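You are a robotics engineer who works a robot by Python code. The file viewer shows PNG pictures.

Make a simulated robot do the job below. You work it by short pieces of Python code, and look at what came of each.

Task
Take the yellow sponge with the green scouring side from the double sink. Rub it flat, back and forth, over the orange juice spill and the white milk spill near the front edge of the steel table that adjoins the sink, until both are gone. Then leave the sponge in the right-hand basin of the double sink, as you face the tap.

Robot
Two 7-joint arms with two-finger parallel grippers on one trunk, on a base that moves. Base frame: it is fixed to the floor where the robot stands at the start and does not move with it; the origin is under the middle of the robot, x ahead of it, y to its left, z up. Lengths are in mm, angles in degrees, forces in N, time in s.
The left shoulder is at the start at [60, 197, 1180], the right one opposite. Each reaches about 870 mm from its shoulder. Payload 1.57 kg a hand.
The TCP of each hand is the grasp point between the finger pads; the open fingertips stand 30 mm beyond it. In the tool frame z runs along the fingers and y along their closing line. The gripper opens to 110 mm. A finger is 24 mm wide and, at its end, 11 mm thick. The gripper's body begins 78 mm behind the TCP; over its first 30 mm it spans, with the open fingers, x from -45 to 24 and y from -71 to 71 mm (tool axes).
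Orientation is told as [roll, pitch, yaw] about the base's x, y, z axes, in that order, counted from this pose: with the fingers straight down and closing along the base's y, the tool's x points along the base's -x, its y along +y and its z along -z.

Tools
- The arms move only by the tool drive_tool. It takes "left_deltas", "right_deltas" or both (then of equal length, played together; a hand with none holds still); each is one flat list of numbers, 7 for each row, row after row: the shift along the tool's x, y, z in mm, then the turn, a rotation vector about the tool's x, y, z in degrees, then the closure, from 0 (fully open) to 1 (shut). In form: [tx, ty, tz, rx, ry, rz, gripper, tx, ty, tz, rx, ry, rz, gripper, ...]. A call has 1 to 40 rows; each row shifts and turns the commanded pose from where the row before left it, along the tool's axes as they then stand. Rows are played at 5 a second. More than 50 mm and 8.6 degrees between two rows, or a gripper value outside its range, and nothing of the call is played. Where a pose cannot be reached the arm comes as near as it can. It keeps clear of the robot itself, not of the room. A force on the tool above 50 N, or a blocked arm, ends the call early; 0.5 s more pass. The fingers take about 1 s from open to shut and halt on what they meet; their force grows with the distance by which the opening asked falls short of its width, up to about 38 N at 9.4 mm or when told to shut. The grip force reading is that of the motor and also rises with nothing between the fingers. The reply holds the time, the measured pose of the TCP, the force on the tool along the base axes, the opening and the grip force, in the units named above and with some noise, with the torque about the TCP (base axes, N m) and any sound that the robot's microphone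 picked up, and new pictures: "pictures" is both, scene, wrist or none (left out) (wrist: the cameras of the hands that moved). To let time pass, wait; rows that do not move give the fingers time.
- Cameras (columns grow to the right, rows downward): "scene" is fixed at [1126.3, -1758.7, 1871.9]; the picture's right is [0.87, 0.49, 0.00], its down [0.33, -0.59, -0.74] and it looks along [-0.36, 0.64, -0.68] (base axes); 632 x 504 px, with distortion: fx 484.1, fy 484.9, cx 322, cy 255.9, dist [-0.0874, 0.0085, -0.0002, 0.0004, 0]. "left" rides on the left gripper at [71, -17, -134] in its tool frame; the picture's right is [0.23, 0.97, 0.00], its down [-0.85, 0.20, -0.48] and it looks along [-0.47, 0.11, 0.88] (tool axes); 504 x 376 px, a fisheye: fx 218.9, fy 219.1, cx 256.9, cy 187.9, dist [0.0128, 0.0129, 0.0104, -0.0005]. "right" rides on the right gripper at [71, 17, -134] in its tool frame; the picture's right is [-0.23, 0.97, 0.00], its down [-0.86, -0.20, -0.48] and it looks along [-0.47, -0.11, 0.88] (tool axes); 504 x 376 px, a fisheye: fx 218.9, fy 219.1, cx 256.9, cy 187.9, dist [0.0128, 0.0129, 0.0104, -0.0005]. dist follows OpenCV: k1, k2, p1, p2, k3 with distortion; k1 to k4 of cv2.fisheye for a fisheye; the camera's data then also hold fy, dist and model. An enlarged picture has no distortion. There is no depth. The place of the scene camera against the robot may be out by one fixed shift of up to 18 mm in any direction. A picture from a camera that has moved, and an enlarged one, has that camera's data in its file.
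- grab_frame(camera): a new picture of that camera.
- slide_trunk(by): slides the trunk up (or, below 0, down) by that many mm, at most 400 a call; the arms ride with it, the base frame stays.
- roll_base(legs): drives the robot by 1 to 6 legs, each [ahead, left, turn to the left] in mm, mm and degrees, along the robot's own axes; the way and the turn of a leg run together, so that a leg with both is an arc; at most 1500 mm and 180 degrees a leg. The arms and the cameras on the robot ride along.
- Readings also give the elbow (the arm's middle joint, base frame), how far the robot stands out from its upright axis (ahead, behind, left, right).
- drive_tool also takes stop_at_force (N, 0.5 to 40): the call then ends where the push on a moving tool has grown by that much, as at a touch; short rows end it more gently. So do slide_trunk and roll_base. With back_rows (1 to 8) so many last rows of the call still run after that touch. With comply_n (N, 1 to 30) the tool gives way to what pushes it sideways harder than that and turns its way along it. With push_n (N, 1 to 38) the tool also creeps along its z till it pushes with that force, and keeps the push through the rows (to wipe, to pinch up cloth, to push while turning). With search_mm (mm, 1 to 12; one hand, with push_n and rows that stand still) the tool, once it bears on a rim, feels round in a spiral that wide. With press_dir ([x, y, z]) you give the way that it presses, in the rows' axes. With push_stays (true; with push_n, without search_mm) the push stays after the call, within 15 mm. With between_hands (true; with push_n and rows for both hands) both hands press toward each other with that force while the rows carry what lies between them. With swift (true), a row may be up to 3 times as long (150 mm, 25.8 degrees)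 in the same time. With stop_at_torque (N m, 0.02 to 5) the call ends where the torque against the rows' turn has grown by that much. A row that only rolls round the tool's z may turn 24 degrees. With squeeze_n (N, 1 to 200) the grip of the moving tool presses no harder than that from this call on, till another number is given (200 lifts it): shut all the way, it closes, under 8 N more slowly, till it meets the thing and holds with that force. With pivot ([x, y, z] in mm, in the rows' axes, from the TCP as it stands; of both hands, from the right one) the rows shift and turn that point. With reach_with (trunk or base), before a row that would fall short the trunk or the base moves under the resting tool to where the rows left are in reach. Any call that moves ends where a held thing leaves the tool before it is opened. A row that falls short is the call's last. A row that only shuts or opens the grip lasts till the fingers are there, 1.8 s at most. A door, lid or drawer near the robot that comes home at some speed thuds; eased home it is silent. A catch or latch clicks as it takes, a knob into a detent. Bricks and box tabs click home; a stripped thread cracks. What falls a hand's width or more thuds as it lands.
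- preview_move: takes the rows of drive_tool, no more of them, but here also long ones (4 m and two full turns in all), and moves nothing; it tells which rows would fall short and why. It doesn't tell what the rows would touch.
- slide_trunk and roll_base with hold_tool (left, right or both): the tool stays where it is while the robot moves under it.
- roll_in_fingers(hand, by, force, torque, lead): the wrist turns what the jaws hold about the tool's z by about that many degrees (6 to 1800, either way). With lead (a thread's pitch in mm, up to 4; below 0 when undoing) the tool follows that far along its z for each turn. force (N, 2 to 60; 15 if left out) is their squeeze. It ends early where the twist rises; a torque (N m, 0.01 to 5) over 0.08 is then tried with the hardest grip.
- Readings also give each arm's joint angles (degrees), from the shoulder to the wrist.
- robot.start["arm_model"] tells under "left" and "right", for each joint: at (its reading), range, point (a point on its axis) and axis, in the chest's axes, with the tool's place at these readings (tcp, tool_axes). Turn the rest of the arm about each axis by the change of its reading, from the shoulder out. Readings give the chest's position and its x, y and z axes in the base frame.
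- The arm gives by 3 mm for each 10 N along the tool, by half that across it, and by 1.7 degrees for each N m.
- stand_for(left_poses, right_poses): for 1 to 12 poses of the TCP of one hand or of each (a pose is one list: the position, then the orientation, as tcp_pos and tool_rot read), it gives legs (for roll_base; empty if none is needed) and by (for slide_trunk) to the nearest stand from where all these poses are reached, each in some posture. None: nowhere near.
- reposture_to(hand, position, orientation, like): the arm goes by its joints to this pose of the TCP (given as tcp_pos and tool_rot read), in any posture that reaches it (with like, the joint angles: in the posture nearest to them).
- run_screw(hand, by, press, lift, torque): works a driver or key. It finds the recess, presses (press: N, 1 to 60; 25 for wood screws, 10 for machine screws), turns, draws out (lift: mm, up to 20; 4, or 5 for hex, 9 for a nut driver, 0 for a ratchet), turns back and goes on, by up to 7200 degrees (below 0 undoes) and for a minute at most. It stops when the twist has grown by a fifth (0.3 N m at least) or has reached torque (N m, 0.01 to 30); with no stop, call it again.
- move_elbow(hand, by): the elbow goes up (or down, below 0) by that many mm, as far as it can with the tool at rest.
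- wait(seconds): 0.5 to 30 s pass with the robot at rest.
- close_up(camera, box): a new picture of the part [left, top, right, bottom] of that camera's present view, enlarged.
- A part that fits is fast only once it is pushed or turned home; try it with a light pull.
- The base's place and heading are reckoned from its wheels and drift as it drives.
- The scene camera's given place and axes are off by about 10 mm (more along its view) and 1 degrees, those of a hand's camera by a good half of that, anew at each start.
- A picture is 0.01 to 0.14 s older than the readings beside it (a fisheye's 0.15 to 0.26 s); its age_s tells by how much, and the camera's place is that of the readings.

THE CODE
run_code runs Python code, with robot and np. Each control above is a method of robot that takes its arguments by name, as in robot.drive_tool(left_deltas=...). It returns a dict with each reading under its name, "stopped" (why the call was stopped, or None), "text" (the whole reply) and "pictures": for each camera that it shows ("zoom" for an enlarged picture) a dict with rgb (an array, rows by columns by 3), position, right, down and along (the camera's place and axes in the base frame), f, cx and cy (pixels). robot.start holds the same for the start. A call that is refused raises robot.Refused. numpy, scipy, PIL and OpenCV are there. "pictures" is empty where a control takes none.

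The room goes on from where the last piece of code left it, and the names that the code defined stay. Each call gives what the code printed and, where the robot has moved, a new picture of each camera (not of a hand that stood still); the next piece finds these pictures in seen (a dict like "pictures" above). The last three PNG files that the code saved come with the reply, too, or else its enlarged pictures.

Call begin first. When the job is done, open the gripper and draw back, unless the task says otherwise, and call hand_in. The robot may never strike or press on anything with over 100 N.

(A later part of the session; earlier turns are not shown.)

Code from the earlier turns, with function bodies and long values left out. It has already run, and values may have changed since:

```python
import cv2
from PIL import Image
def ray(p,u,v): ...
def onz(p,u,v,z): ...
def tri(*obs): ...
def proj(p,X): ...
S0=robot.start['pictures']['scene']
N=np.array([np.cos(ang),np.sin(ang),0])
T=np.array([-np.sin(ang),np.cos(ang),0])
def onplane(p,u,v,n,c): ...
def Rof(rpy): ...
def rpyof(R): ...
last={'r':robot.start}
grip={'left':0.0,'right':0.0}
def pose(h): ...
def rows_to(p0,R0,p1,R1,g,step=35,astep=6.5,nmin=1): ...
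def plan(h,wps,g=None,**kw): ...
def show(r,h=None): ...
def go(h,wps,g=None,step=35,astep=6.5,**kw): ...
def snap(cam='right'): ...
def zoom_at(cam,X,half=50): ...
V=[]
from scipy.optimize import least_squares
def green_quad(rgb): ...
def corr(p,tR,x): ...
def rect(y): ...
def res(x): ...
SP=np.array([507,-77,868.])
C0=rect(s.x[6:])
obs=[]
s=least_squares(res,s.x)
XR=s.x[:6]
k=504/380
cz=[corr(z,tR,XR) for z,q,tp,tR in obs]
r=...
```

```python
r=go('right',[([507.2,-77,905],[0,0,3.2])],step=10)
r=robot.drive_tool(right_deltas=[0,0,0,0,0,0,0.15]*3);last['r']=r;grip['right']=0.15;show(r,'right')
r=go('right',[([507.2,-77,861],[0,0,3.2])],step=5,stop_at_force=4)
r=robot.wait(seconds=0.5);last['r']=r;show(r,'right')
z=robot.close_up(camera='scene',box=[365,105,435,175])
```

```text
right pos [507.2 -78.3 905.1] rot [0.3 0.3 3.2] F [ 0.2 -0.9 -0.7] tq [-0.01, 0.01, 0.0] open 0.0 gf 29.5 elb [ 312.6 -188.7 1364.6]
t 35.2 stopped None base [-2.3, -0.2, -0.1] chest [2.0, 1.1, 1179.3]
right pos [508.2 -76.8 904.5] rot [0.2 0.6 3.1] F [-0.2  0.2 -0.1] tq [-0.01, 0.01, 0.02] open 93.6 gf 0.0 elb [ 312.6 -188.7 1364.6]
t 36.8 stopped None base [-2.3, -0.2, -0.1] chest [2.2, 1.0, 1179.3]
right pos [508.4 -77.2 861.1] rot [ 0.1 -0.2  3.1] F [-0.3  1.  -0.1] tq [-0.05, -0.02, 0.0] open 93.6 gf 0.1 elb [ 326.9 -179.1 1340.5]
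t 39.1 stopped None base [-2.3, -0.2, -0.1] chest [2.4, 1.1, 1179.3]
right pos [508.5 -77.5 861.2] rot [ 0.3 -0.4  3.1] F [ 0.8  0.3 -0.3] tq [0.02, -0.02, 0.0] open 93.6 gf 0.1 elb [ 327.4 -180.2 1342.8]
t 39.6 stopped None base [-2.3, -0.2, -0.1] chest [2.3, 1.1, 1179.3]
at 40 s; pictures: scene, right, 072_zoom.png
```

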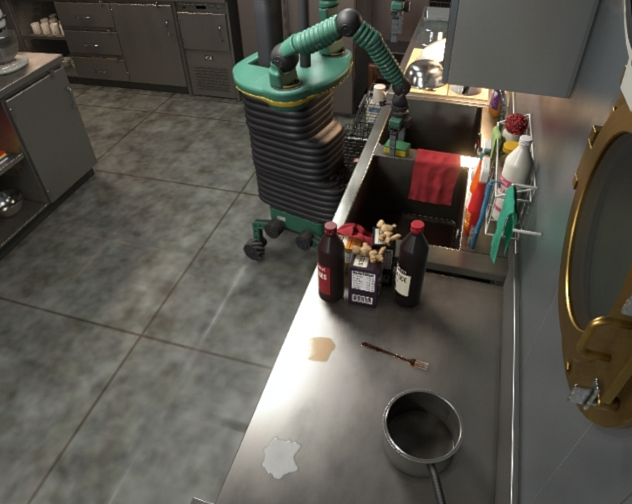

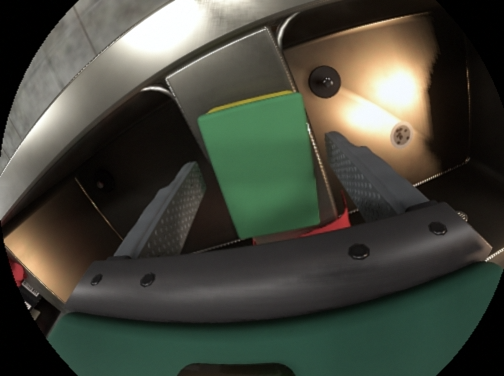

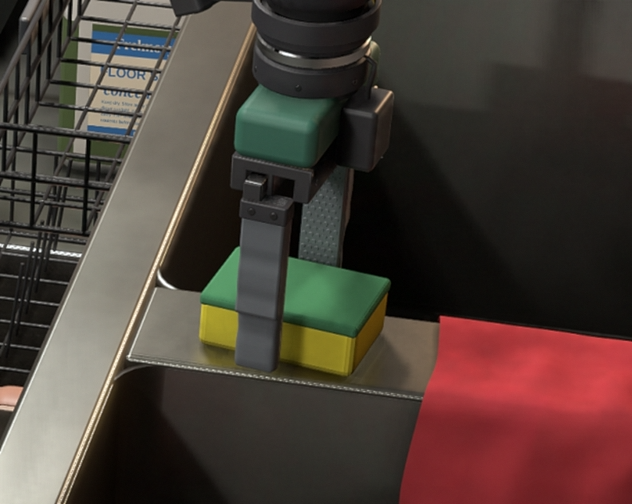

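```python
r=robot.drive_tool(right_deltas=[0,0,0,0,0,0,0.38]*2+[0,0,0,0,0,0,1]*4,squeeze_n=22);last['r']=r;grip['right']=1.0;show(r,'right')
r=robot.wait(seconds=0.6);last['r']=r;show(r,'right')
z=robot.close_up(camera='scene',box=[365,105,435,175])
```

```text
right pos [506.7 -77.  862.1] rot [ 0.1 -0.1  3.5] F [0.7 0.5 2.8] tq [0.01, -0.03, -0.02] open 26.4 gf 16.9 elb [ 327.4 -180.2 1342.8]
t 44.6 stopped None base [-2.3, -0.2, -0.1] chest [1.8, 1.1, 1179.3]
right pos [506.8 -76.9 862. ] rot [ 0.1 -0.1  3.5] F [ 0.9 -0.2  3.7] tq [0.02, -0.04, 0.02] open 24.6 gf 19.7 elb [ 327.4 -180.2 1342.8]
t 45.2 stopped None base [-2.3, -0.2, -0.1] chest [1.8, 1.2, 1179.3]
at 45 s; pictures: scene, right, 076_zoom.png
```

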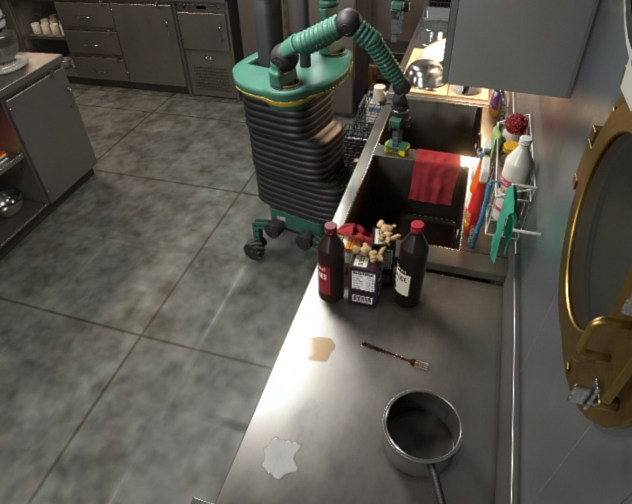

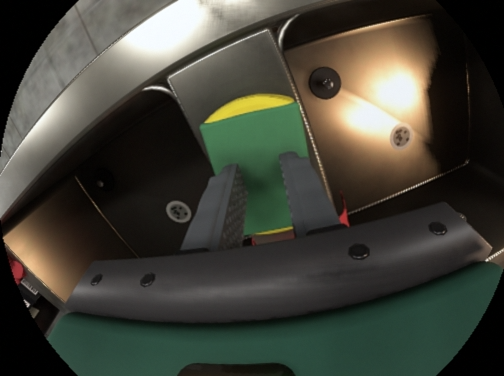

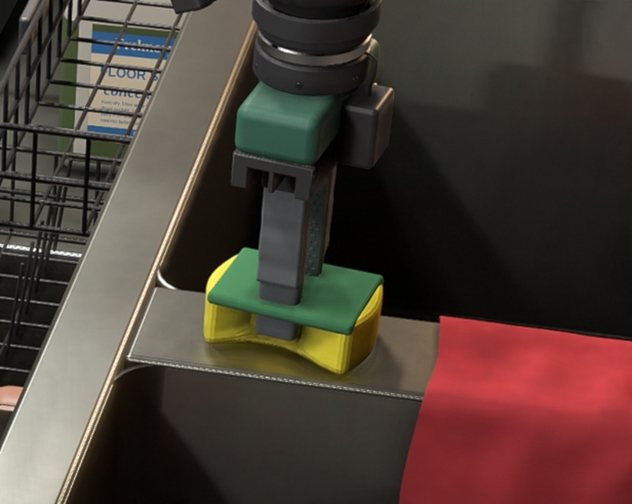

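```python
grip['right']=0.66
r=robot.drive_tool(right_deltas=[0,0,0,0,0,0,0.72]*2+[0,0,0,0,0,0,0.66]*4);last['r']=r;show(r,'right')
r=robot.wait(seconds=1.0);last['r']=r;show(r,'right')
z=robot.close_up(camera='scene',box=[365,105,435,175])
z=robot.close_up(camera='right',box=[170,70,350,250])
```

```text
right pos [506.5 -77.1 861.6] rot [ 0.1 -0.5  3.6] F [ 0.6 -0.2  2.1] tq [-0.02, -0.02, 0.01] open 39.5 gf 8.5 elb [ 324.9 -181.9 1344.3]
t 46.8 stopped None base [-2.3, -0.2, -0.1] chest [2.1, 1.1, 1179.3]
right pos [506.5 -77.1 861.6] rot [ 0.1 -0.5  3.6] F [ 0.  -0.5  1.6] tq [0.0, -0.05, -0.01] open 39.5 gf 8.2 elb [ 324.9 -181.9 1344.3]
t 47.8 stopped None base [-2.3, -0.2, -0.1] chest [2.1, 1.1, 1179.3]
at 48 s; pictures: scene, right, 080_zoom.png, 081_zoom.png
```

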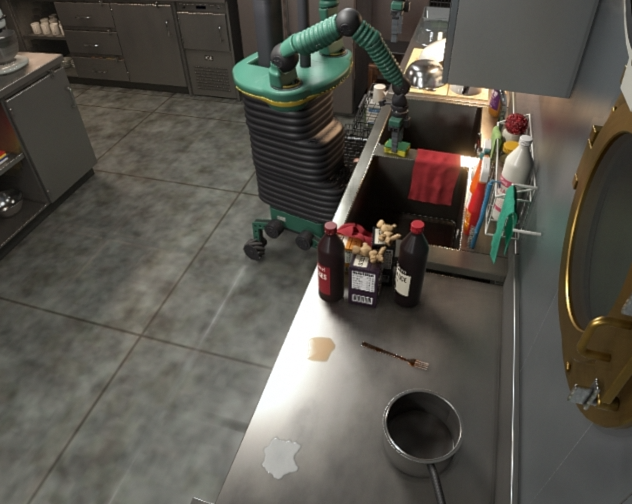

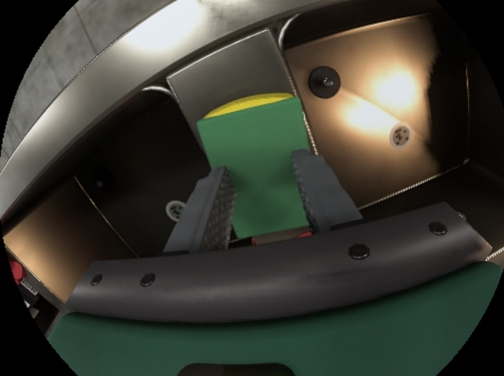

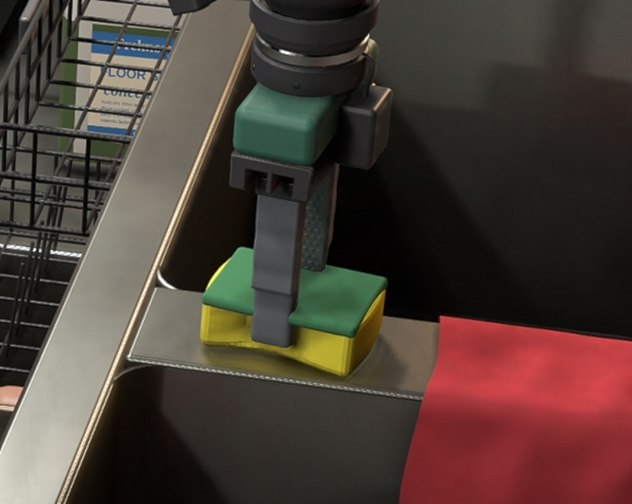

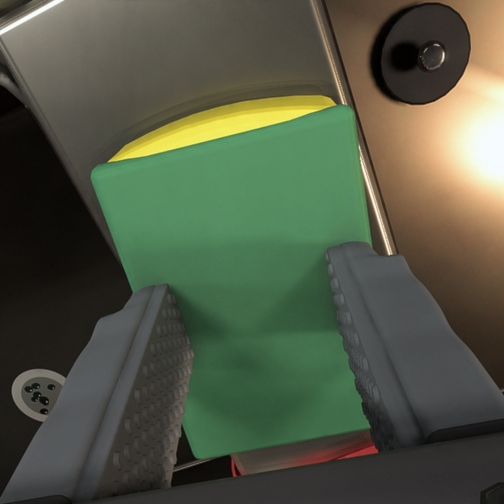

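```python
r=go('right',[([507,-77,900],[0,0,3.2])],step=8)
z=robot.close_up(camera='scene',box=[365,100,435,170])
if r['right_opening']>38 and r['right_grip_force']>5:
    r=go('right',[([480,-110,1000],[0,0,3.2]),([400,-200,1190],[0,0,0])],step=25)
z=robot.close_up(camera='scene',box=[150,430,270,504])
```

```text
right pos [507.  -77.  899.4] rot [ 0.  -0.1  3. ] F [-1.2 -0.2  0. ] tq [0.01, -0.01, -0.03] open 39.5 gf 7.9 elb [ 311.5 -183.  1367.1]
t 49.2 stopped None base [-2.3, -0.2, -0.1] chest [2.1, 1.1, 1179.3]
right pos [ 401.2 -200.  1190.4] rot [-0.1  0.2  0. ] F [-0.3  0.1 -0.4] tq [0.01, 0.0, 0.01] open 39.5 gf 8.4 elb [  93.9 -197.7 1491.4]
t 52.4 stopped None base [-2.3, -0.2, -0.1] chest [1.6, -0.7, 1177.4]
at 52 s; pictures: scene, right, 084_zoom.png, 086_zoom.png
```

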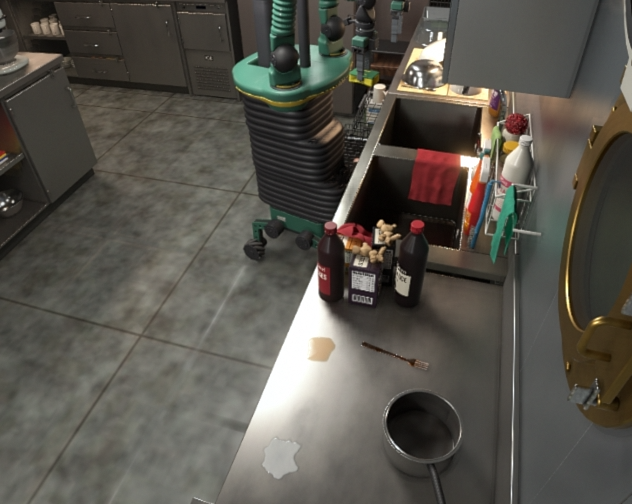

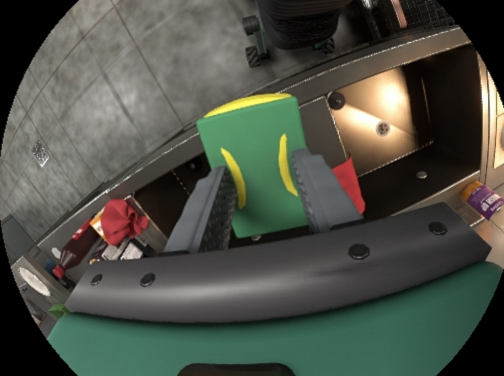

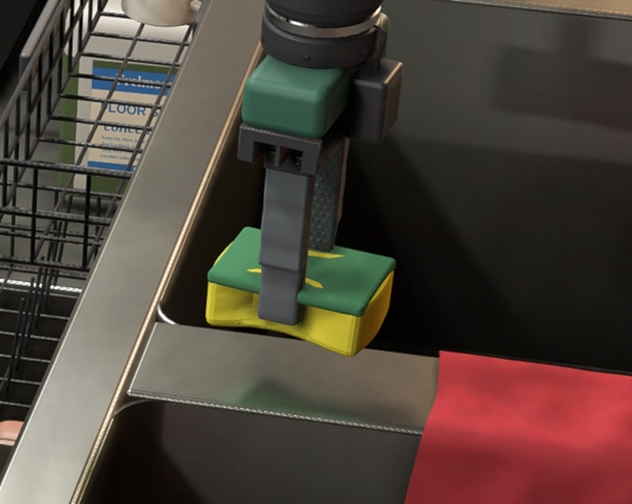

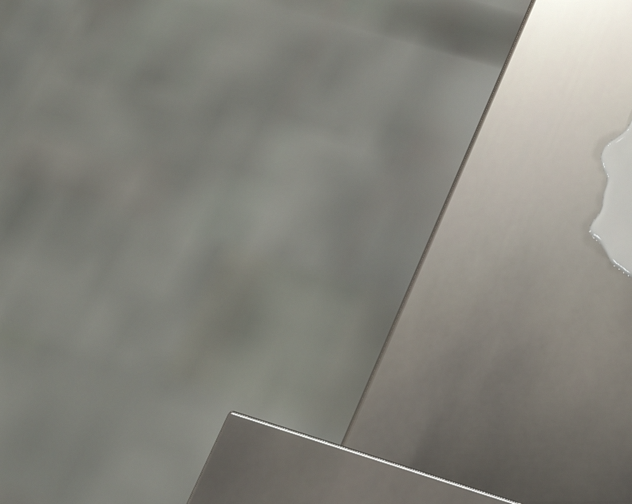

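```python
r=robot.roll_base(legs=[[-25,-150,0],[0,0,13.5],[0,-480,0]]);last['r']=r;show(r);print(r['stands out'])
```

```text
left pos [ 359.7 -304.  1193.2] rot [ 0.3 -0.3 26.7] F [-0.7 -0.1 -0.1] tq [0.01, 0.03, 0.02] open 109.9 gf 0.1 elb [  74.4 -420.1 1491.6]
right pos [ 529.2 -737.8 1189.2] rot [ 0.1  0.2 13.3] F [0.1 0.1 0.2] tq [0.02, -0.02, -0.03] open 39.5 gf 7.8 elb [ 226.5 -800.4 1489.9]
t 57.7 stopped None base [89.9, -630.1, 13.5] chest [93.9, -636.6, 1178.8]
[447.0, 331.0, 326.0, 301.0]
at 58 s; pictures: scene, right, left
```

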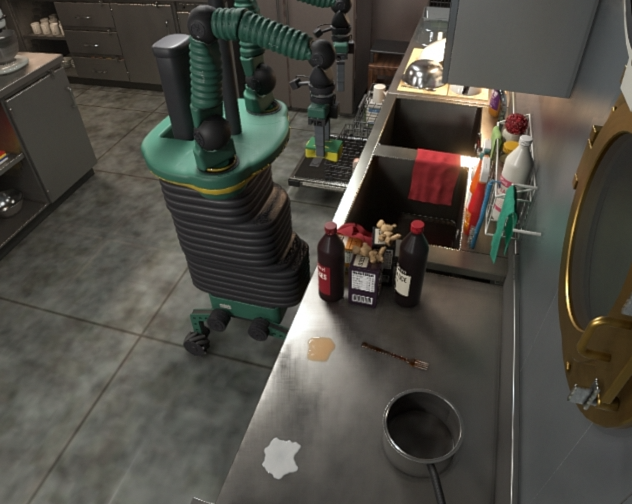

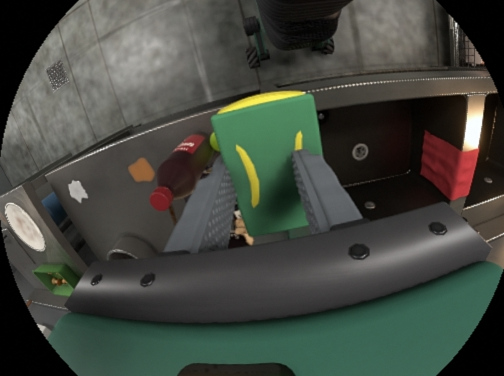

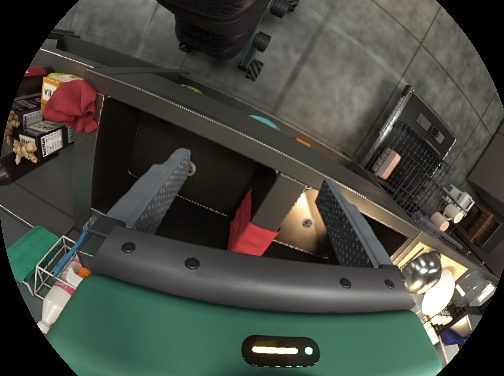

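```python
z=robot.close_up(camera='scene',box=[292,115,352,175])
z=robot.close_up(camera='right',box=[170,70,350,250])
z=robot.close_up(camera='right',box=[0,100,200,300])
```

```text
at 58 s; pictures: 090_zoom.png, 091_zoom.png, 092_zoom.png
```

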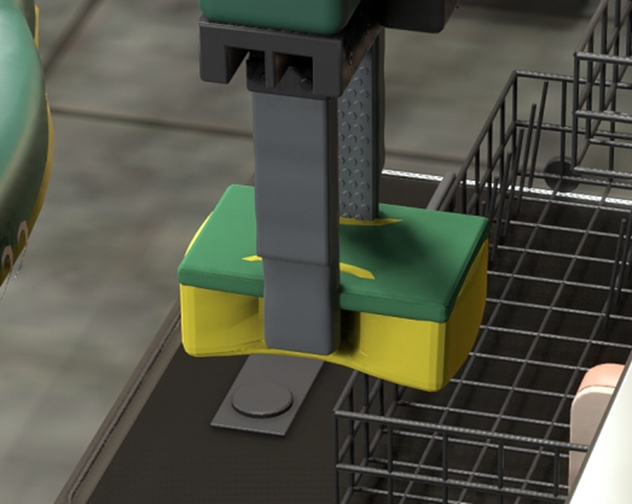

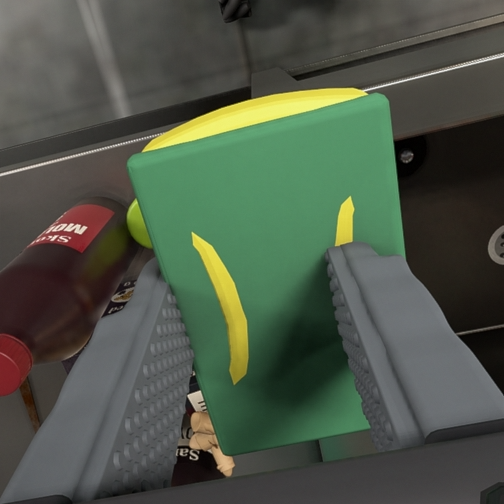

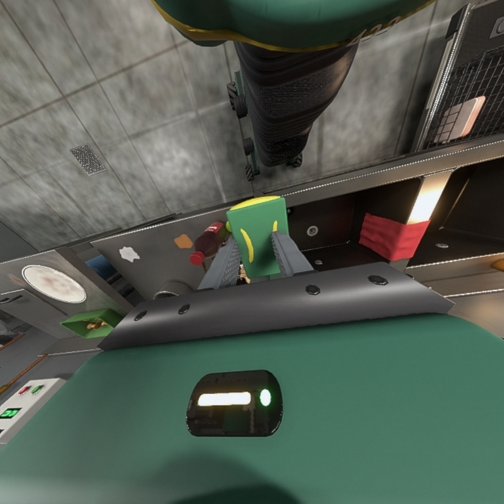

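```python
r=robot.roll_base(legs=[[0,-470,0]]);last['r']=r;show(r);print(r['stands out'])
r=robot.wait(seconds=0.6);last['r']=r
VT=[(snap(),pose('right'))]
z=robot.close_up(camera='right',box=[170,70,350,250])
```

```text
left pos [ 467.6 -769.5 1192.9] rot [ 0.3 -0.2 27.1] F [ 0.1 -0.4  0.4] tq [0.06, 0.0, -0.02] open 109.9 gf 0.1 elb [ 182.8 -887.8 1490.1]
right pos [  639.  -1201.9  1189.1] rot [ 0.   0.2 13.4] F [ 0.5  0.  -0.3] tq [0.02, 0.01, -0.01] open 39.5 gf 8.0 elb [  337.8 -1264.4  1490.5]
t 61.5 stopped None base [202.2, -1097.1, 13.5] chest [203.6, -1100.8, 1178.2]
[447.0, 331.0, 328.0, 300.0]
at 62 s; pictures: scene, right, left, 096_zoom.png
```

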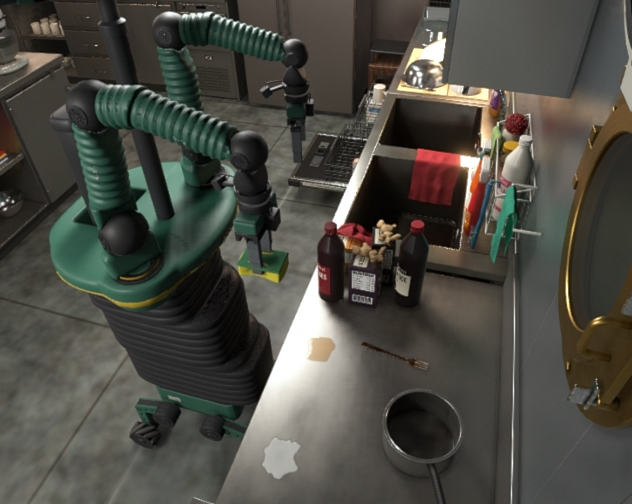

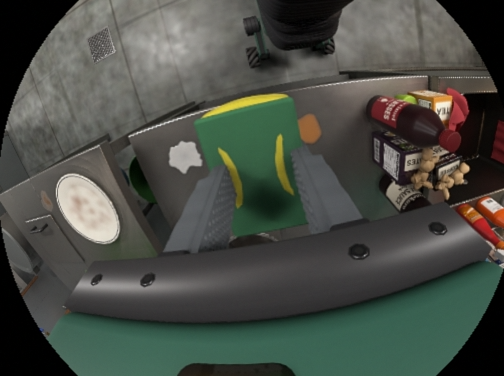

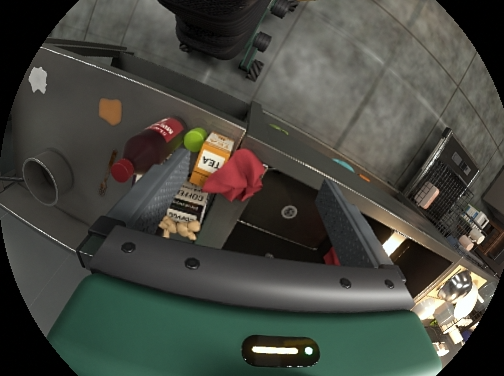

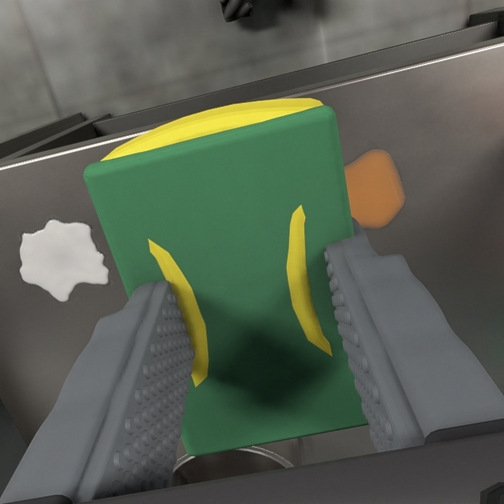

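```python
def Wd(n,t,z): return n*N+t*T+np.array([0,0,z])
def NT(p): p=np.array(p); return np.array([p@N,p@T,p[2]])
print(NT(pose('right')[0]))
for n,t,z in [(400,-1390,1100),(520,-1390,1020),(420,-1340,970),(420,-1430,970)]:
    r=go('right',[(Wd(n,t,z),[0,0,13.5])],step=25)
    r=robot.wait(seconds=0.6);last['r']=r
    VT.append((snap(),pose('right')))
Image.fromarray(np.vstack([np.hstack([v[0]['rgb'] for v in VT[1:3]]),np.hstack([v[0]['rgb'] for v in VT[3:5]])])).save('m.png')
```

```text
[  341.  -1313.2  1192.1]
right pos [  714.1 -1260.7  1097.7] rot [ 0.2  0.2 13.5] F [-0.3 -0.2  0.6] tq [0.02, 0.04, 0.0] open 39.5 gf 8.9 elb [  428.  -1296.3  1466.8]
t 63.9 stopped None base [202.2, -1097.0, 13.5] chest [202.1, -1097.0, 1178.9]
right pos [  829.5 -1228.7  1020.7] rot [ 0.1 -0.1 13.5] F [-0.9  0.4 -0.2] tq [0.0, 0.0, -0.01] open 39.5 gf 7.7 elb [  543.3 -1290.1  1380.8]
t 66.8 stopped None base [202.3, -1097.0, 13.5] chest [201.9, -1096.5, 1178.9]
right pos [  720.1 -1206.9   970.4] rot [ 0.  -0.2 13.5] F [ 0.1 -0.6  0. ] tq [0.02, -0.01, 0.02] open 39.5 gf 8.1 elb [  500.  -1285.5  1423.7]
t 68.8 stopped None base [202.2, -1097.0, 13.5] chest [201.5, -1095.7, 1179.3]
right pos [  742.2 -1291.9   969.8] rot [ 0.   0.6 13.5] F [-0.2  0.   0.7] tq [-0.01, 0.02, 0.01] open 39.5 gf 8.5 elb [  508.  -1324.3  1414.3]
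t 70.8 stopped None base [202.2, -1097.0, 13.5] chest [201.4, -1098.0, 1178.6]
at 71 s; pictures: scene, right, m.png
```

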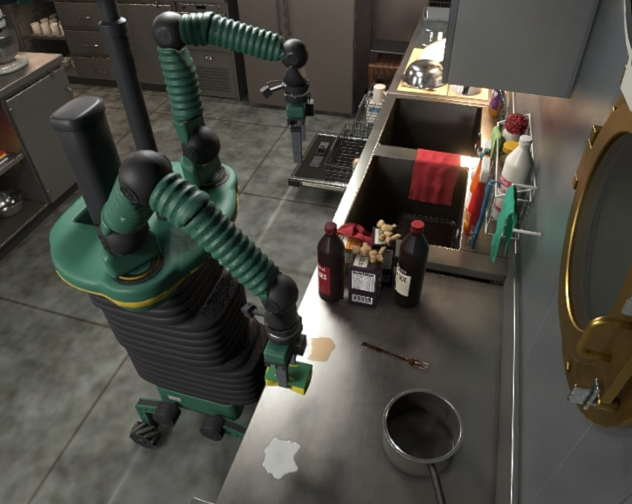

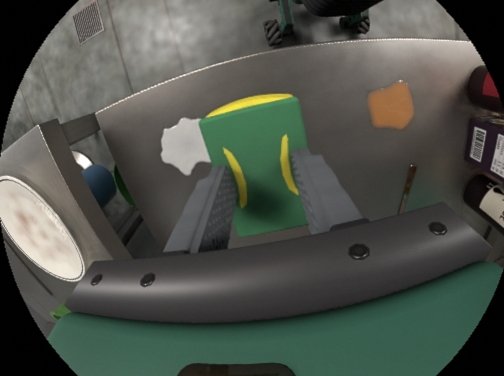

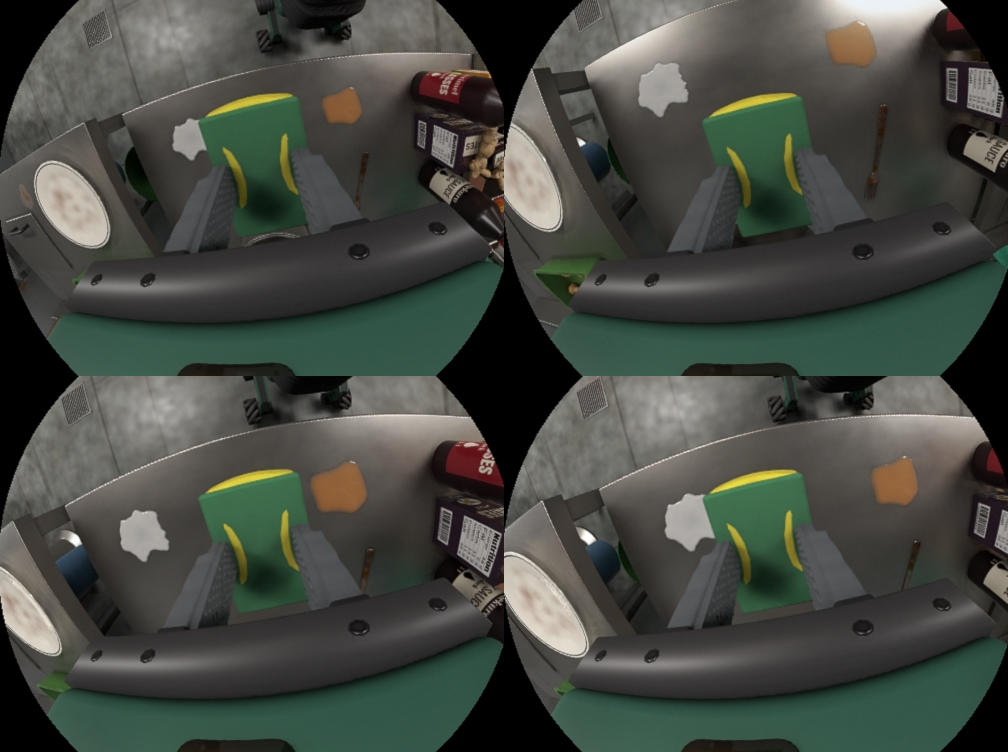

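```python
cv=[corr(p,tR,XR) for p,(tp,tR) in VT]
def blob(rgb,seed,kind):
    hsv=cv2.cvtColor(rgb,cv2.COLOR_RGB2HSV)
    m=((hsv[...,0]>5)&(hsv[...,0]<20)&(hsv[...,1]>100)) if kind=='o' else ((hsv[...,2]>145)&(hsv[...,1]<40))
    n,l,st,c=cv2.connectedComponentsWithStats(m.astype(np.uint8));k=l[seed[1],seed[0]];return c[k],l==k
oj=[(cv[i],*blob(cv[i]['rgb'],s_,'o')[0]) for i,s_ in((1,(342,106)),(2,(348,44)),(3,(339,111)),(4,(391,105)))]
x,e=tri(*oj);print('oj',NT(x),e)
mk=[(cv[i],*blob(cv[i]['rgb'],s_,'w')[0]) for i,s_ in((0,(185,156)),(2,(159,88)),(3,(143,159)))]
x,e=tri(*mk);print('milk',NT(x),e)
x,e=tri((cv[1],365,153),(cv[2],379,104),(cv[3],371,172),(cv[4],414,164));print('fork end',NT(x),e)
x,e=tri((cv[1],122,115),(cv[2],81,67),(cv[3],66,128),(cv[4],96,113));print('corner',NT(x),e)
x,e=tri((cv[1],84,123),(cv[2],28,68),(cv[3],15,144),(cv[4],38,125));print('next unit corner',NT(x),e)
def topdown(p,z,n0=330,n1=760,t0=-1760,t1=-1000,s=1.0):
    nn,tt=np.meshgrid(np.arange(n1,n0,-s),np.arange(t1,t0,-s),indexing='ij')
    P=nn[...,None]*N+tt[...,None]*T+np.array([0,0,z])
    uv=proj(p,P.reshape(-1,3)).reshape(*nn.shape,2).astype(np.float32)
    im=cv2.remap(p['rgb'],uv[...,0],uv[...,1],cv2.INTER_CUBIC)
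    for n in range(int(np.ceil(n0/50)*50),n1,50):
        y=int((n1-n)/s);cv2.line(im,(0,y),(12,y),(0,255,255),1);cv2.putText(im,str(n),(14,y+4),0,.35,(0,255,255))
    for t in range(int(np.ceil(t0/50)*50),t1,50):
        xx=int((t1-t)/s);cv2.line(im,(xx,0),(xx,12),(0,255,255),1);cv2.putText(im,str(t),(xx-20,24),0,.35,(0,255,255))
    return im
```

```text
oj [  433.1 -1223.6   770.5] [1.4, 1.4, 0.9, 1.2]
milk [  400.1 -1499.7   865.6] [7.2, 8.4, 15.1]
fork end [  537.4 -1182.6   784.6] [2.9, 1.7, 2.7, 1.4]
corner [  321.4 -1696.8   769.9] [1.7, 2.0, 2.1, 2.1]
next unit corner [  307.5 -1717.9   873.9] [1.1, 2.5, 3.9, 2.9]
at 71 s; pictures: none, as the robot has not moved
```

```python
Image.fromarray(np.vstack([topdown(cv[2],770,280,700),topdown(cv[3],770,280,700)])).save('m.png')
Image.fromarray(topdown(S0,770,280,900)).save('m2.png')
print([m[1:] for m in mk])
```

```text
[(np.float64(184.11861861861863), np.float64(155.87387387387386)), (np.float64(148.13791778716865), np.float64(58.682865923933925)), (np.float64(142.06265508684862), np.float64(157.79342431761788))]
at 71 s; pictures: m.png, m2.png
```

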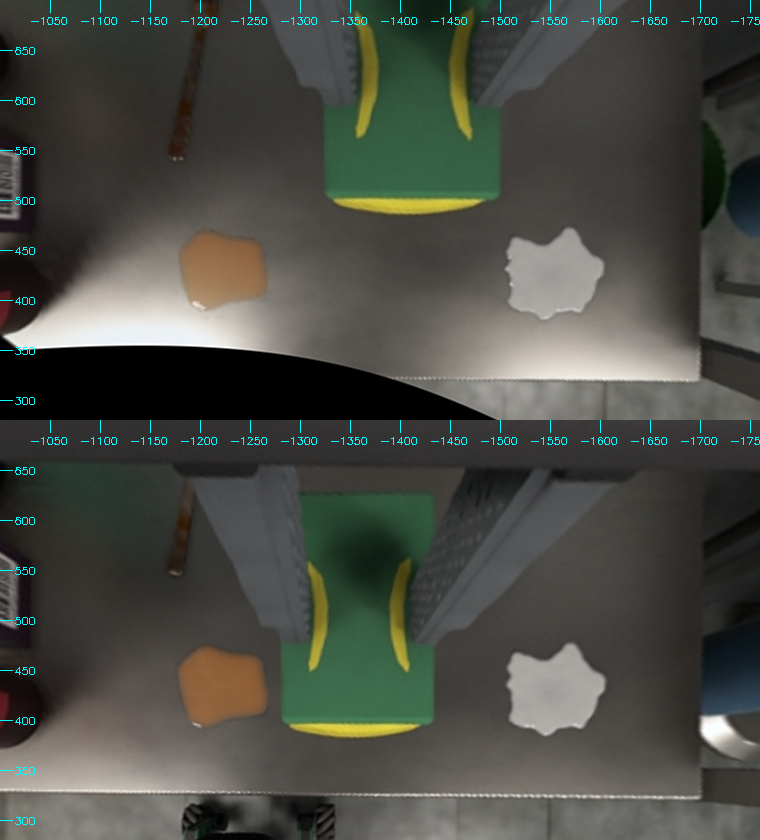

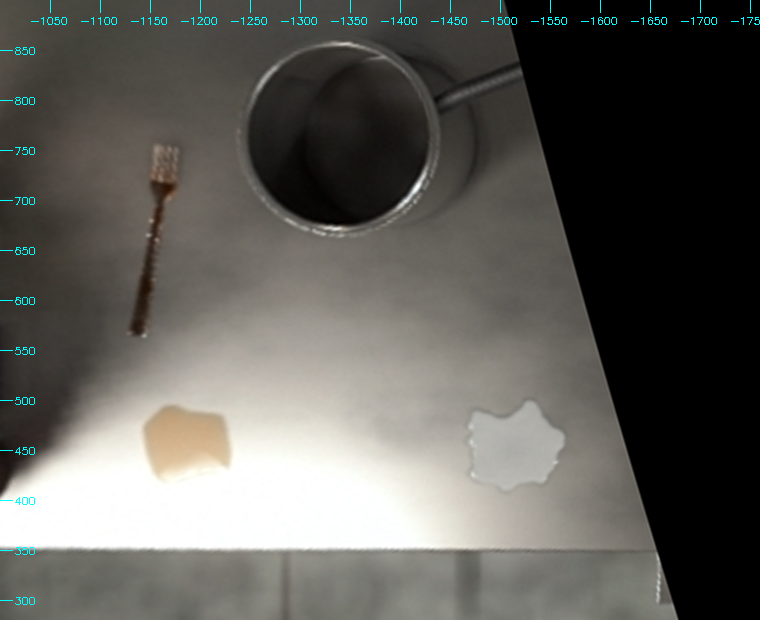

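```python
O=[0,0,13.5]
r=go('right',[(Wd(433,-1285,900),O),(Wd(433,-1285,840),O)],step=20)
r=go('right',[(Wd(433,-1285,802),O)],step=2,stop_at_force=2.5)
r=robot.wait(seconds=0.6);last['r']=r;show(r,'right')
z=robot.close_up(camera='scene',box=[265,300,365,400])
```

```text
right pos [  721.9 -1148.3   838.6] rot [ 0.2 -0.3 13.6] F [ 0.4 -0.7 -1.8] tq [0.02, -0.01, 0.0] open 39.5 gf 8.0 elb [  567.9 -1231.1  1342.6]
t 74.4 stopped None base [202.3, -1097.0, 13.5] chest [202.8, -1097.2, 1179.0]
right pos [  720.6 -1147.9   822.4] rot [ 0.2 -0.3 13.6] F [ 0.2 -0.3  1.1] tq [0.02, -0.03, -0.01] open 39.7 gf 8.3 elb [  573.1 -1229.8  1331.7]
t 77.2 stopped stopped in row 12 (right hand): the force on the tool changed by as much as was asked; the commanded pose now lies on the row's line, as far along as the tool got base [202.2, -1097.0, 13.5] chest [202.8, -1097.2, 1179.0]
right pos [  720.5 -1147.9   822.6] rot [ 0.2 -0.3 13.6] F [ 0.2 -1.9  1. ] tq [0.01, 0.0, 0.03] open 39.7 gf 8.5 elb [  573.1 -1229.8  1331.7]
t 77.8 stopped None base [202.2, -1097.0, 13.5] chest [202.7, -1097.2, 1179.0]
at 78 s; pictures: scene, right, 114_zoom.png
```

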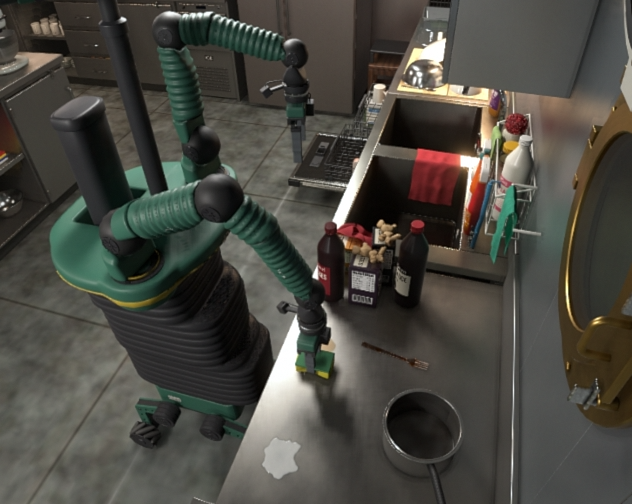

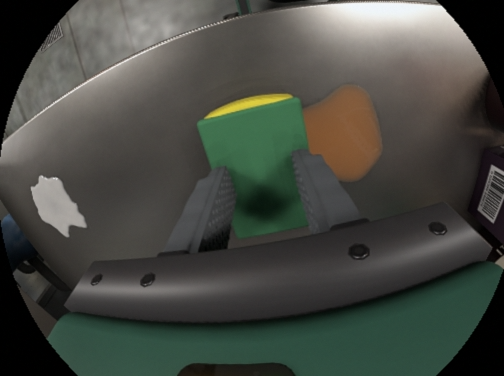

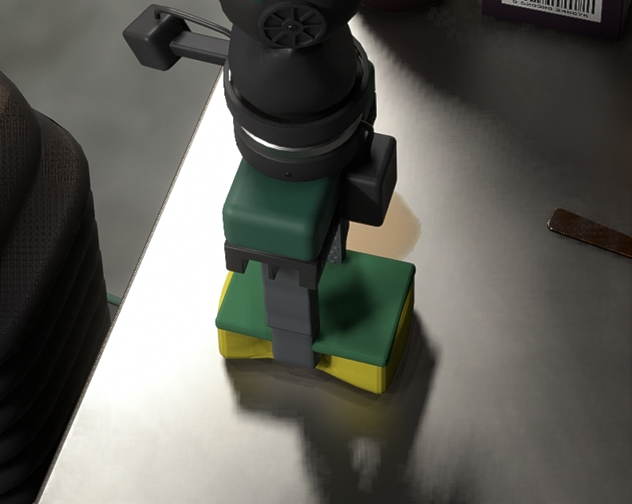

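```python
g=grip['right']
for i in range(8):
    r=robot.drive_tool(right_deltas=[0,0,2,0,0,0,g]+[0,0,0,0,0,0,g]*4);last['r']=r
    print(NT(r['right_tcp_pos']),r['right_contact_force'],r['right_ft_torque'],r['right_opening'],r['right_grip_force'])
    if r['right_contact_force'][2]>5: break
z=robot.close_up(camera='scene',box=[285,335,345,395])
```

```text
[  433.  -1284.2   820.3] [0.0, -0.5, 2.8] [0.01, -0.01, 0.01] 39.7 8.4
[  432.3 -1283.8   820.4] [1.3, -0.1, 3.7] [-0.03, 0.0, -0.01] 39.8 9.1
[  433.1 -1284.9   818.5] [0.3, -0.1, 5.5] [0.01, 0.0, 0.02] 39.9 9.0
at 81 s; pictures: scene, right, 119_zoom.png
```

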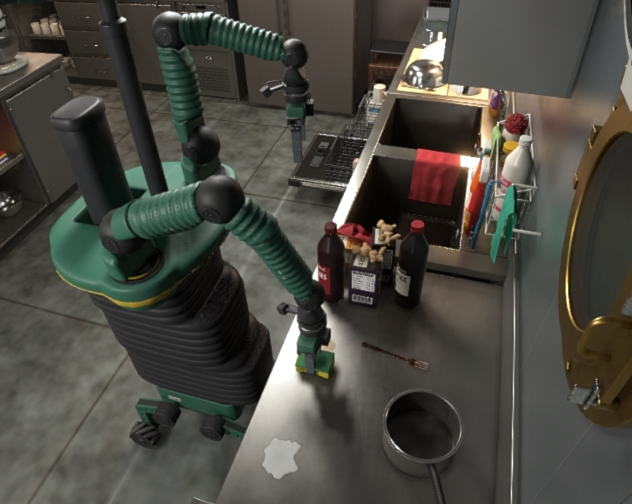

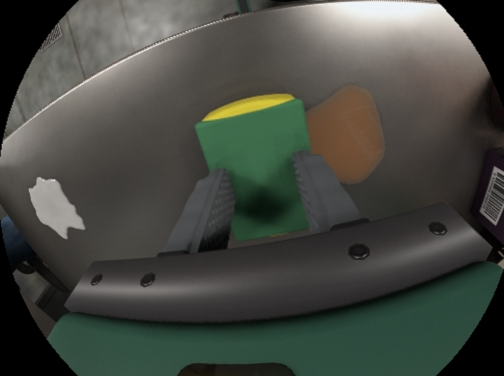

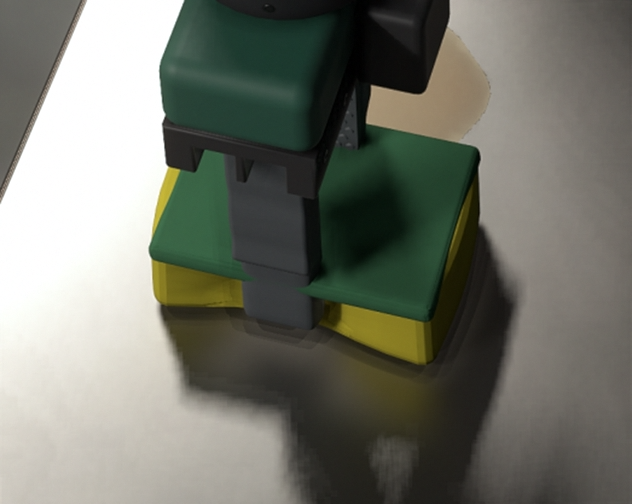

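```python
def rub(seq,push=6,step=14):
    # seq: list of (dN,dT) relative moves, tool x=-N, y=T
    rows=[]
    for dn,dt in seq:
        n=int(np.ceil(np.hypot(dn,dt)/step))
        rows+=[-dn/n,dt/n,0,0,0,0,grip['right']]*n
    assert len(rows)<=280,len(rows)/7
    r=robot.drive_tool(right_deltas=[float(x) for x in rows],push_n=push);last['r']=r
    print(NT(r['right_tcp_pos']),r['right_tool_rot'],'F',r['right_contact_force'],r['right_ft_torque'],r['right_opening'],r['right_grip_force'],r['stopped'],r['time'])
    return r
r=rub([(0,110)])
p1=snap()
z=robot.close_up(camera='scene',box=[280,305,360,385])
r=rub([(0,-115)])
Image.fromarray(p1['rgb']).save('m.png')
print(r['text'])
```

```text
[  433.2 -1175.4   817.4] [-0.3, -0.2, 13.5] F [-0.1, -1.9, 6.5] [-0.12, -0.03, 0.01] 39.8 9.1 None 83.2
[  433.8 -1288.3   815.9] [0.3, -0.3, 13.6] F [-1.3, 2.3, 7.1] [0.12, 0.03, -0.03] 39.8 8.8 None 85.5
time: 85.5
left_tcp_pos: [467.1, -764.0, 1191.6]
left_tool_rot: [0.0, -0.2, 26.9]
left_contact_force: [0.3, 0.1, 0.0]
left_ft_torque: [-0.01, -0.01, 0.03]
left_opening: 109.9
left_grip_force: 0.1
left_joint angles: [-4.1, -11.7, -14.8, 118.0, -3.1, 73.1, 4.0]
left_elbow: [182.2, -887.4, 1490.7]
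right_tcp_pos: [722.6, -1151.4, 815.9]
right_tool_rot: [0.3, -0.3, 13.6]
right_contact_force: [-1.3, 2.3, 7.1]
right_ft_torque: [0.12, 0.03, -0.03]
right_opening: 39.8
right_grip_force: 8.8
right_joint angles: [4.7, 55.4, 9.3, 101.3, -17.9, 24.4, 16.9]
right_elbow: [575.5, -1226.7, 1327.1]
right joints allow a turn about the tool's z of: [210.0, -220.0]
trunk travel left (down, up): [-675.0, 315.0]
robot x, y, heading: [202.2, -1097.0, 13.5]
stands out: [544.0, 332.0, 334.0, 300.0]
chest position: [202.5, -1095.9, 1179.1]
chest axes: [[0.9722, 0.234, -0.0011], [-0.234, 0.9722, -0.0008], [0.0009, 0.001, 1.0]]
at 85 s; pictures: scene, m.png
```

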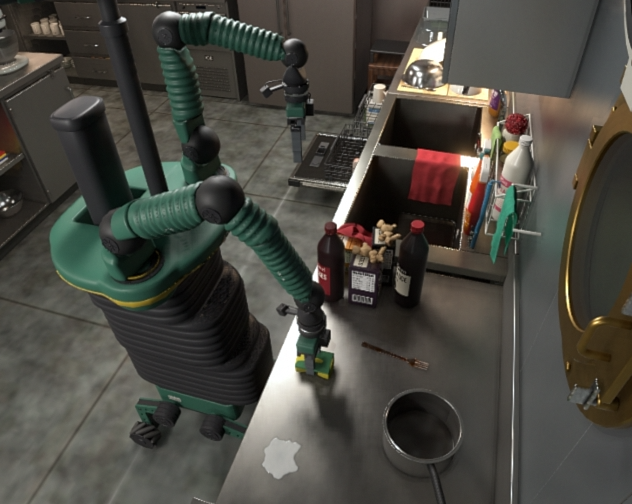

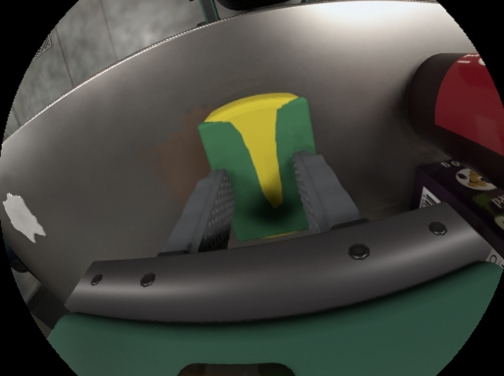

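```python
r=rub([(0,118),(0,-118),(10,118),(0,-118)])
r=rub([(-20,118),(0,-118),(10,118),(0,-118)])
p1=snap();Image.fromarray(cv2.resize(p1['rgb'],None,fx=2,fy=2,interpolation=cv2.INTER_CUBIC)).save('m.png')
z=robot.close_up(camera='scene',box=[280,315,360,395]);Image.fromarray(z['pictures']['zoom']['rgb']).save('m2.png')
```

```text
[  443.1 -1286.9   816. ] [0.4, -0.1, 13.5] F [-0.1, 2.3, 6.2] [0.1, 0.01, 0.02] 39.8 8.8 None 93.1
[  434.  -1287.2   815.7] [0.4, -0.2, 13.5] F [-0.5, 2.3, 7.2] [0.11, 0.02, 0.02] 39.8 9.1 None 100.7
at 101 s; pictures: scene, m.png, m2.png
```

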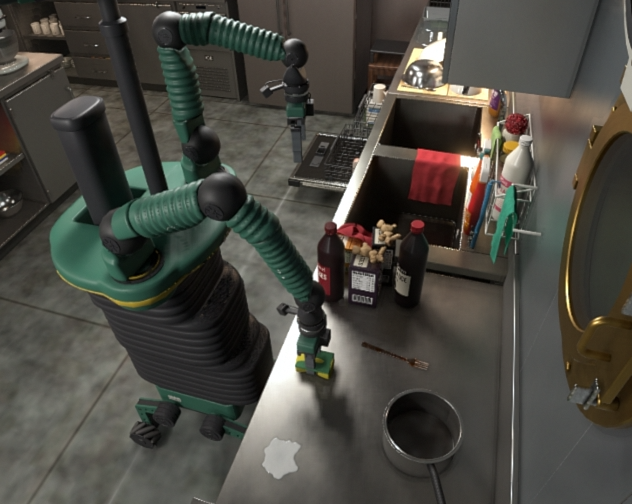

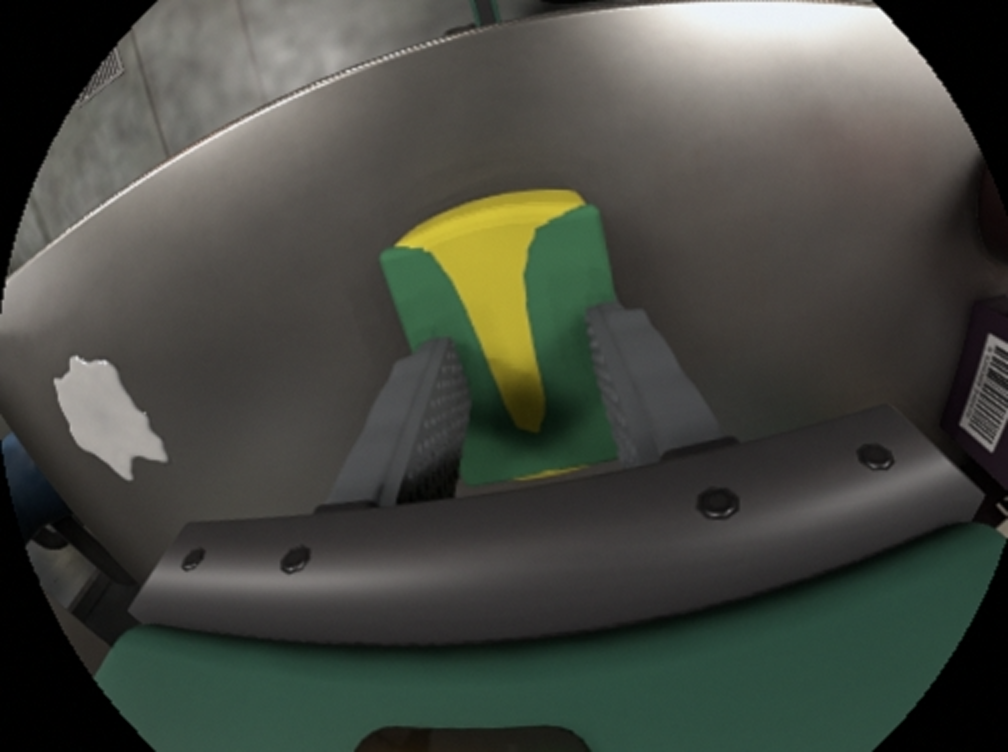

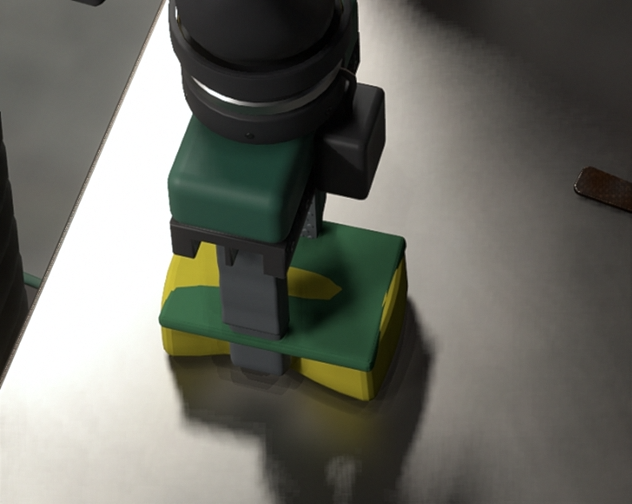

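```python
r=rub([(8,127),(0,-135),(-18,135),(0,-135)])
r=go('right',[(Wd(433,-1295,880),O)],step=12)
r=go('right',[(Wd(440,-1385,930),O)],step=20)
r=robot.wait(seconds=0.6);last['r']=r
p,z=zoom_at('right',Wd(433,-1223,773),60);Image.fromarray(z['rgb']).save('m.png')
z=robot.close_up(camera='scene',box=[280,315,360,395]);Image.fromarray(z['pictures']['zoom']['rgb']).save('m2.png')
```

```text
[  422.5 -1295.6   817.3] [0.3, -0.2, 13.5] F [-0.9, 3.0, 6.5] [0.12, 0.06, 0.02] 39.8 9.0 None 109.2
right pos [  724.8 -1157.9   878.5] rot [-0.1  0.1 13.5] F [-1.1  0.1 -0.9] tq [0.02, 0.03, 0.01] open 39.6 gf 8.2 elb [  551.3 -1226.2  1372.1]
t 111.0 stopped None base [202.2, -1097.0, 13.5] chest [203.9, -1097.3, 1178.5]
right pos [  751.1 -1245.5   928. ] rot [ 0.   0.1 13.5] F [ 0.  -0.4 -0.8] tq [0.01, -0.02, 0.01] open 39.6 gf 8.1 elb [  533.3 -1278.7  1397.5]
t 112.6 stopped None base [202.2, -1097.0, 13.5] chest [202.5, -1097.7, 1178.2]
at 113 s; pictures: scene, right, m.png, m2.png
```

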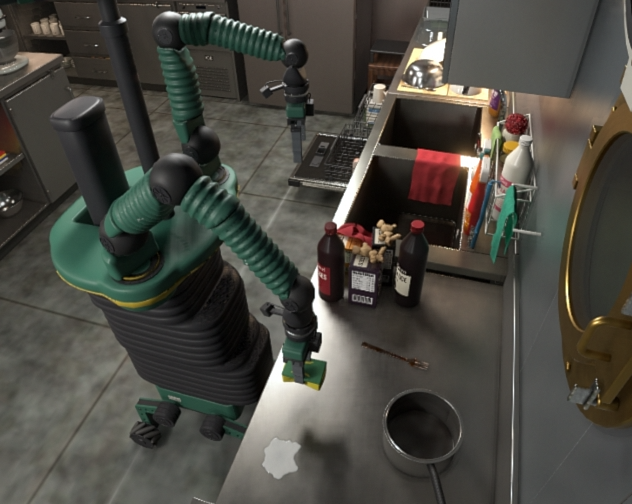

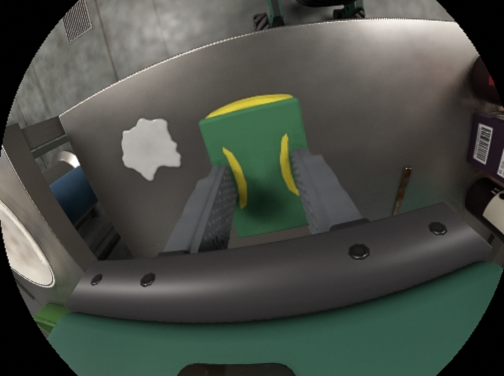

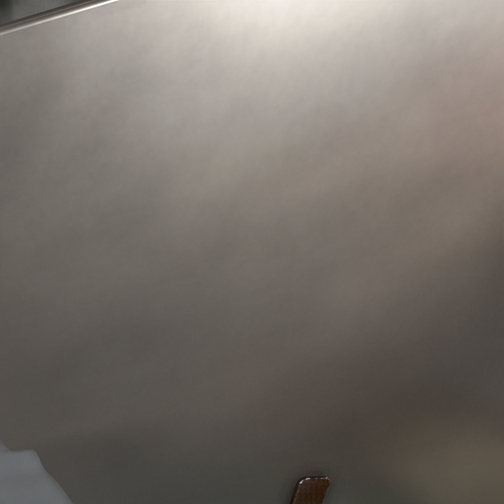

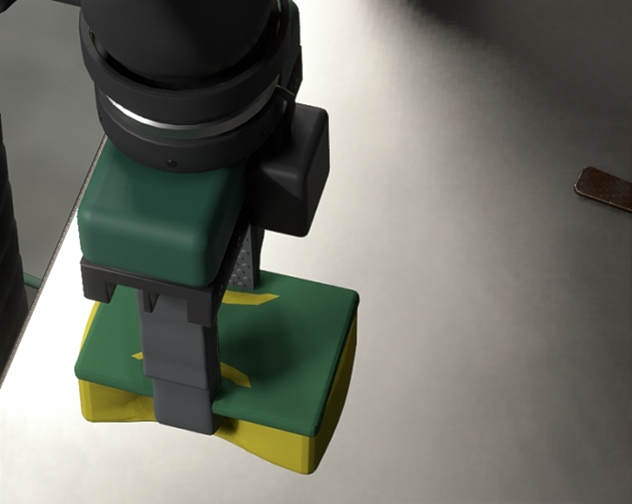

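```python
print(robot.preview_move(right_deltas=plan('right',[(Wd(429,-1490,880),O),(Wd(429,-1490,815),O),(Wd(442,-1618,815),O),(Wd(415,-1618,815),O)]))['text'])
r=go('right',[(Wd(429,-1490,880),O),(Wd(429,-1490,836),O)],step=20)
r=go('right',[(Wd(429,-1490,814),O)],step=2,stop_at_force=4)
r=rub([(0,-125),(0,125)])
p1=snap();Image.fromarray(cv2.resize(p1['rgb'],None,fx=2,fy=2,interpolation=cv2.INTER_CUBIC)).save('m.png')
```

```text
every row is in reach
right pos [  764.5 -1349.5   835.9] rot [-0.1  0.1 13.5] F [ 0.7  0.6 -0.5] tq [-0.01, 0.01, 0.01] open 39.6 gf 7.9 elb [  573.8 -1339.8  1327.5]
t 115.5 stopped None base [202.2, -1097.0, 13.5] chest [202.7, -1097.9, 1178.2]
right pos [  763.2 -1350.1   820.2] rot [-0.1 -0.4 13.5] F [ 0.5 -0.5  1.1] tq [-0.02, -0.01, 0.01] open 39.5 gf 8.9 elb [  580.  -1341.3  1317.4]
t 117.9 stopped stopped in row 10 (right hand): the force on the tool changed by as much as was asked; the commanded pose now lies on the row's line, as far along as the tool got base [202.2, -1097.0, 13.5] chest [202.4, -1097.8, 1178.2]
[  428.  -1492.5   818.1] [-0.4, -0.4, 13.5] F [0.9, -2.8, 5.1] [-0.13, -0.06, -0.04] 39.8 8.7 None 122.0
at 122 s; pictures: scene, right, m.png
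```

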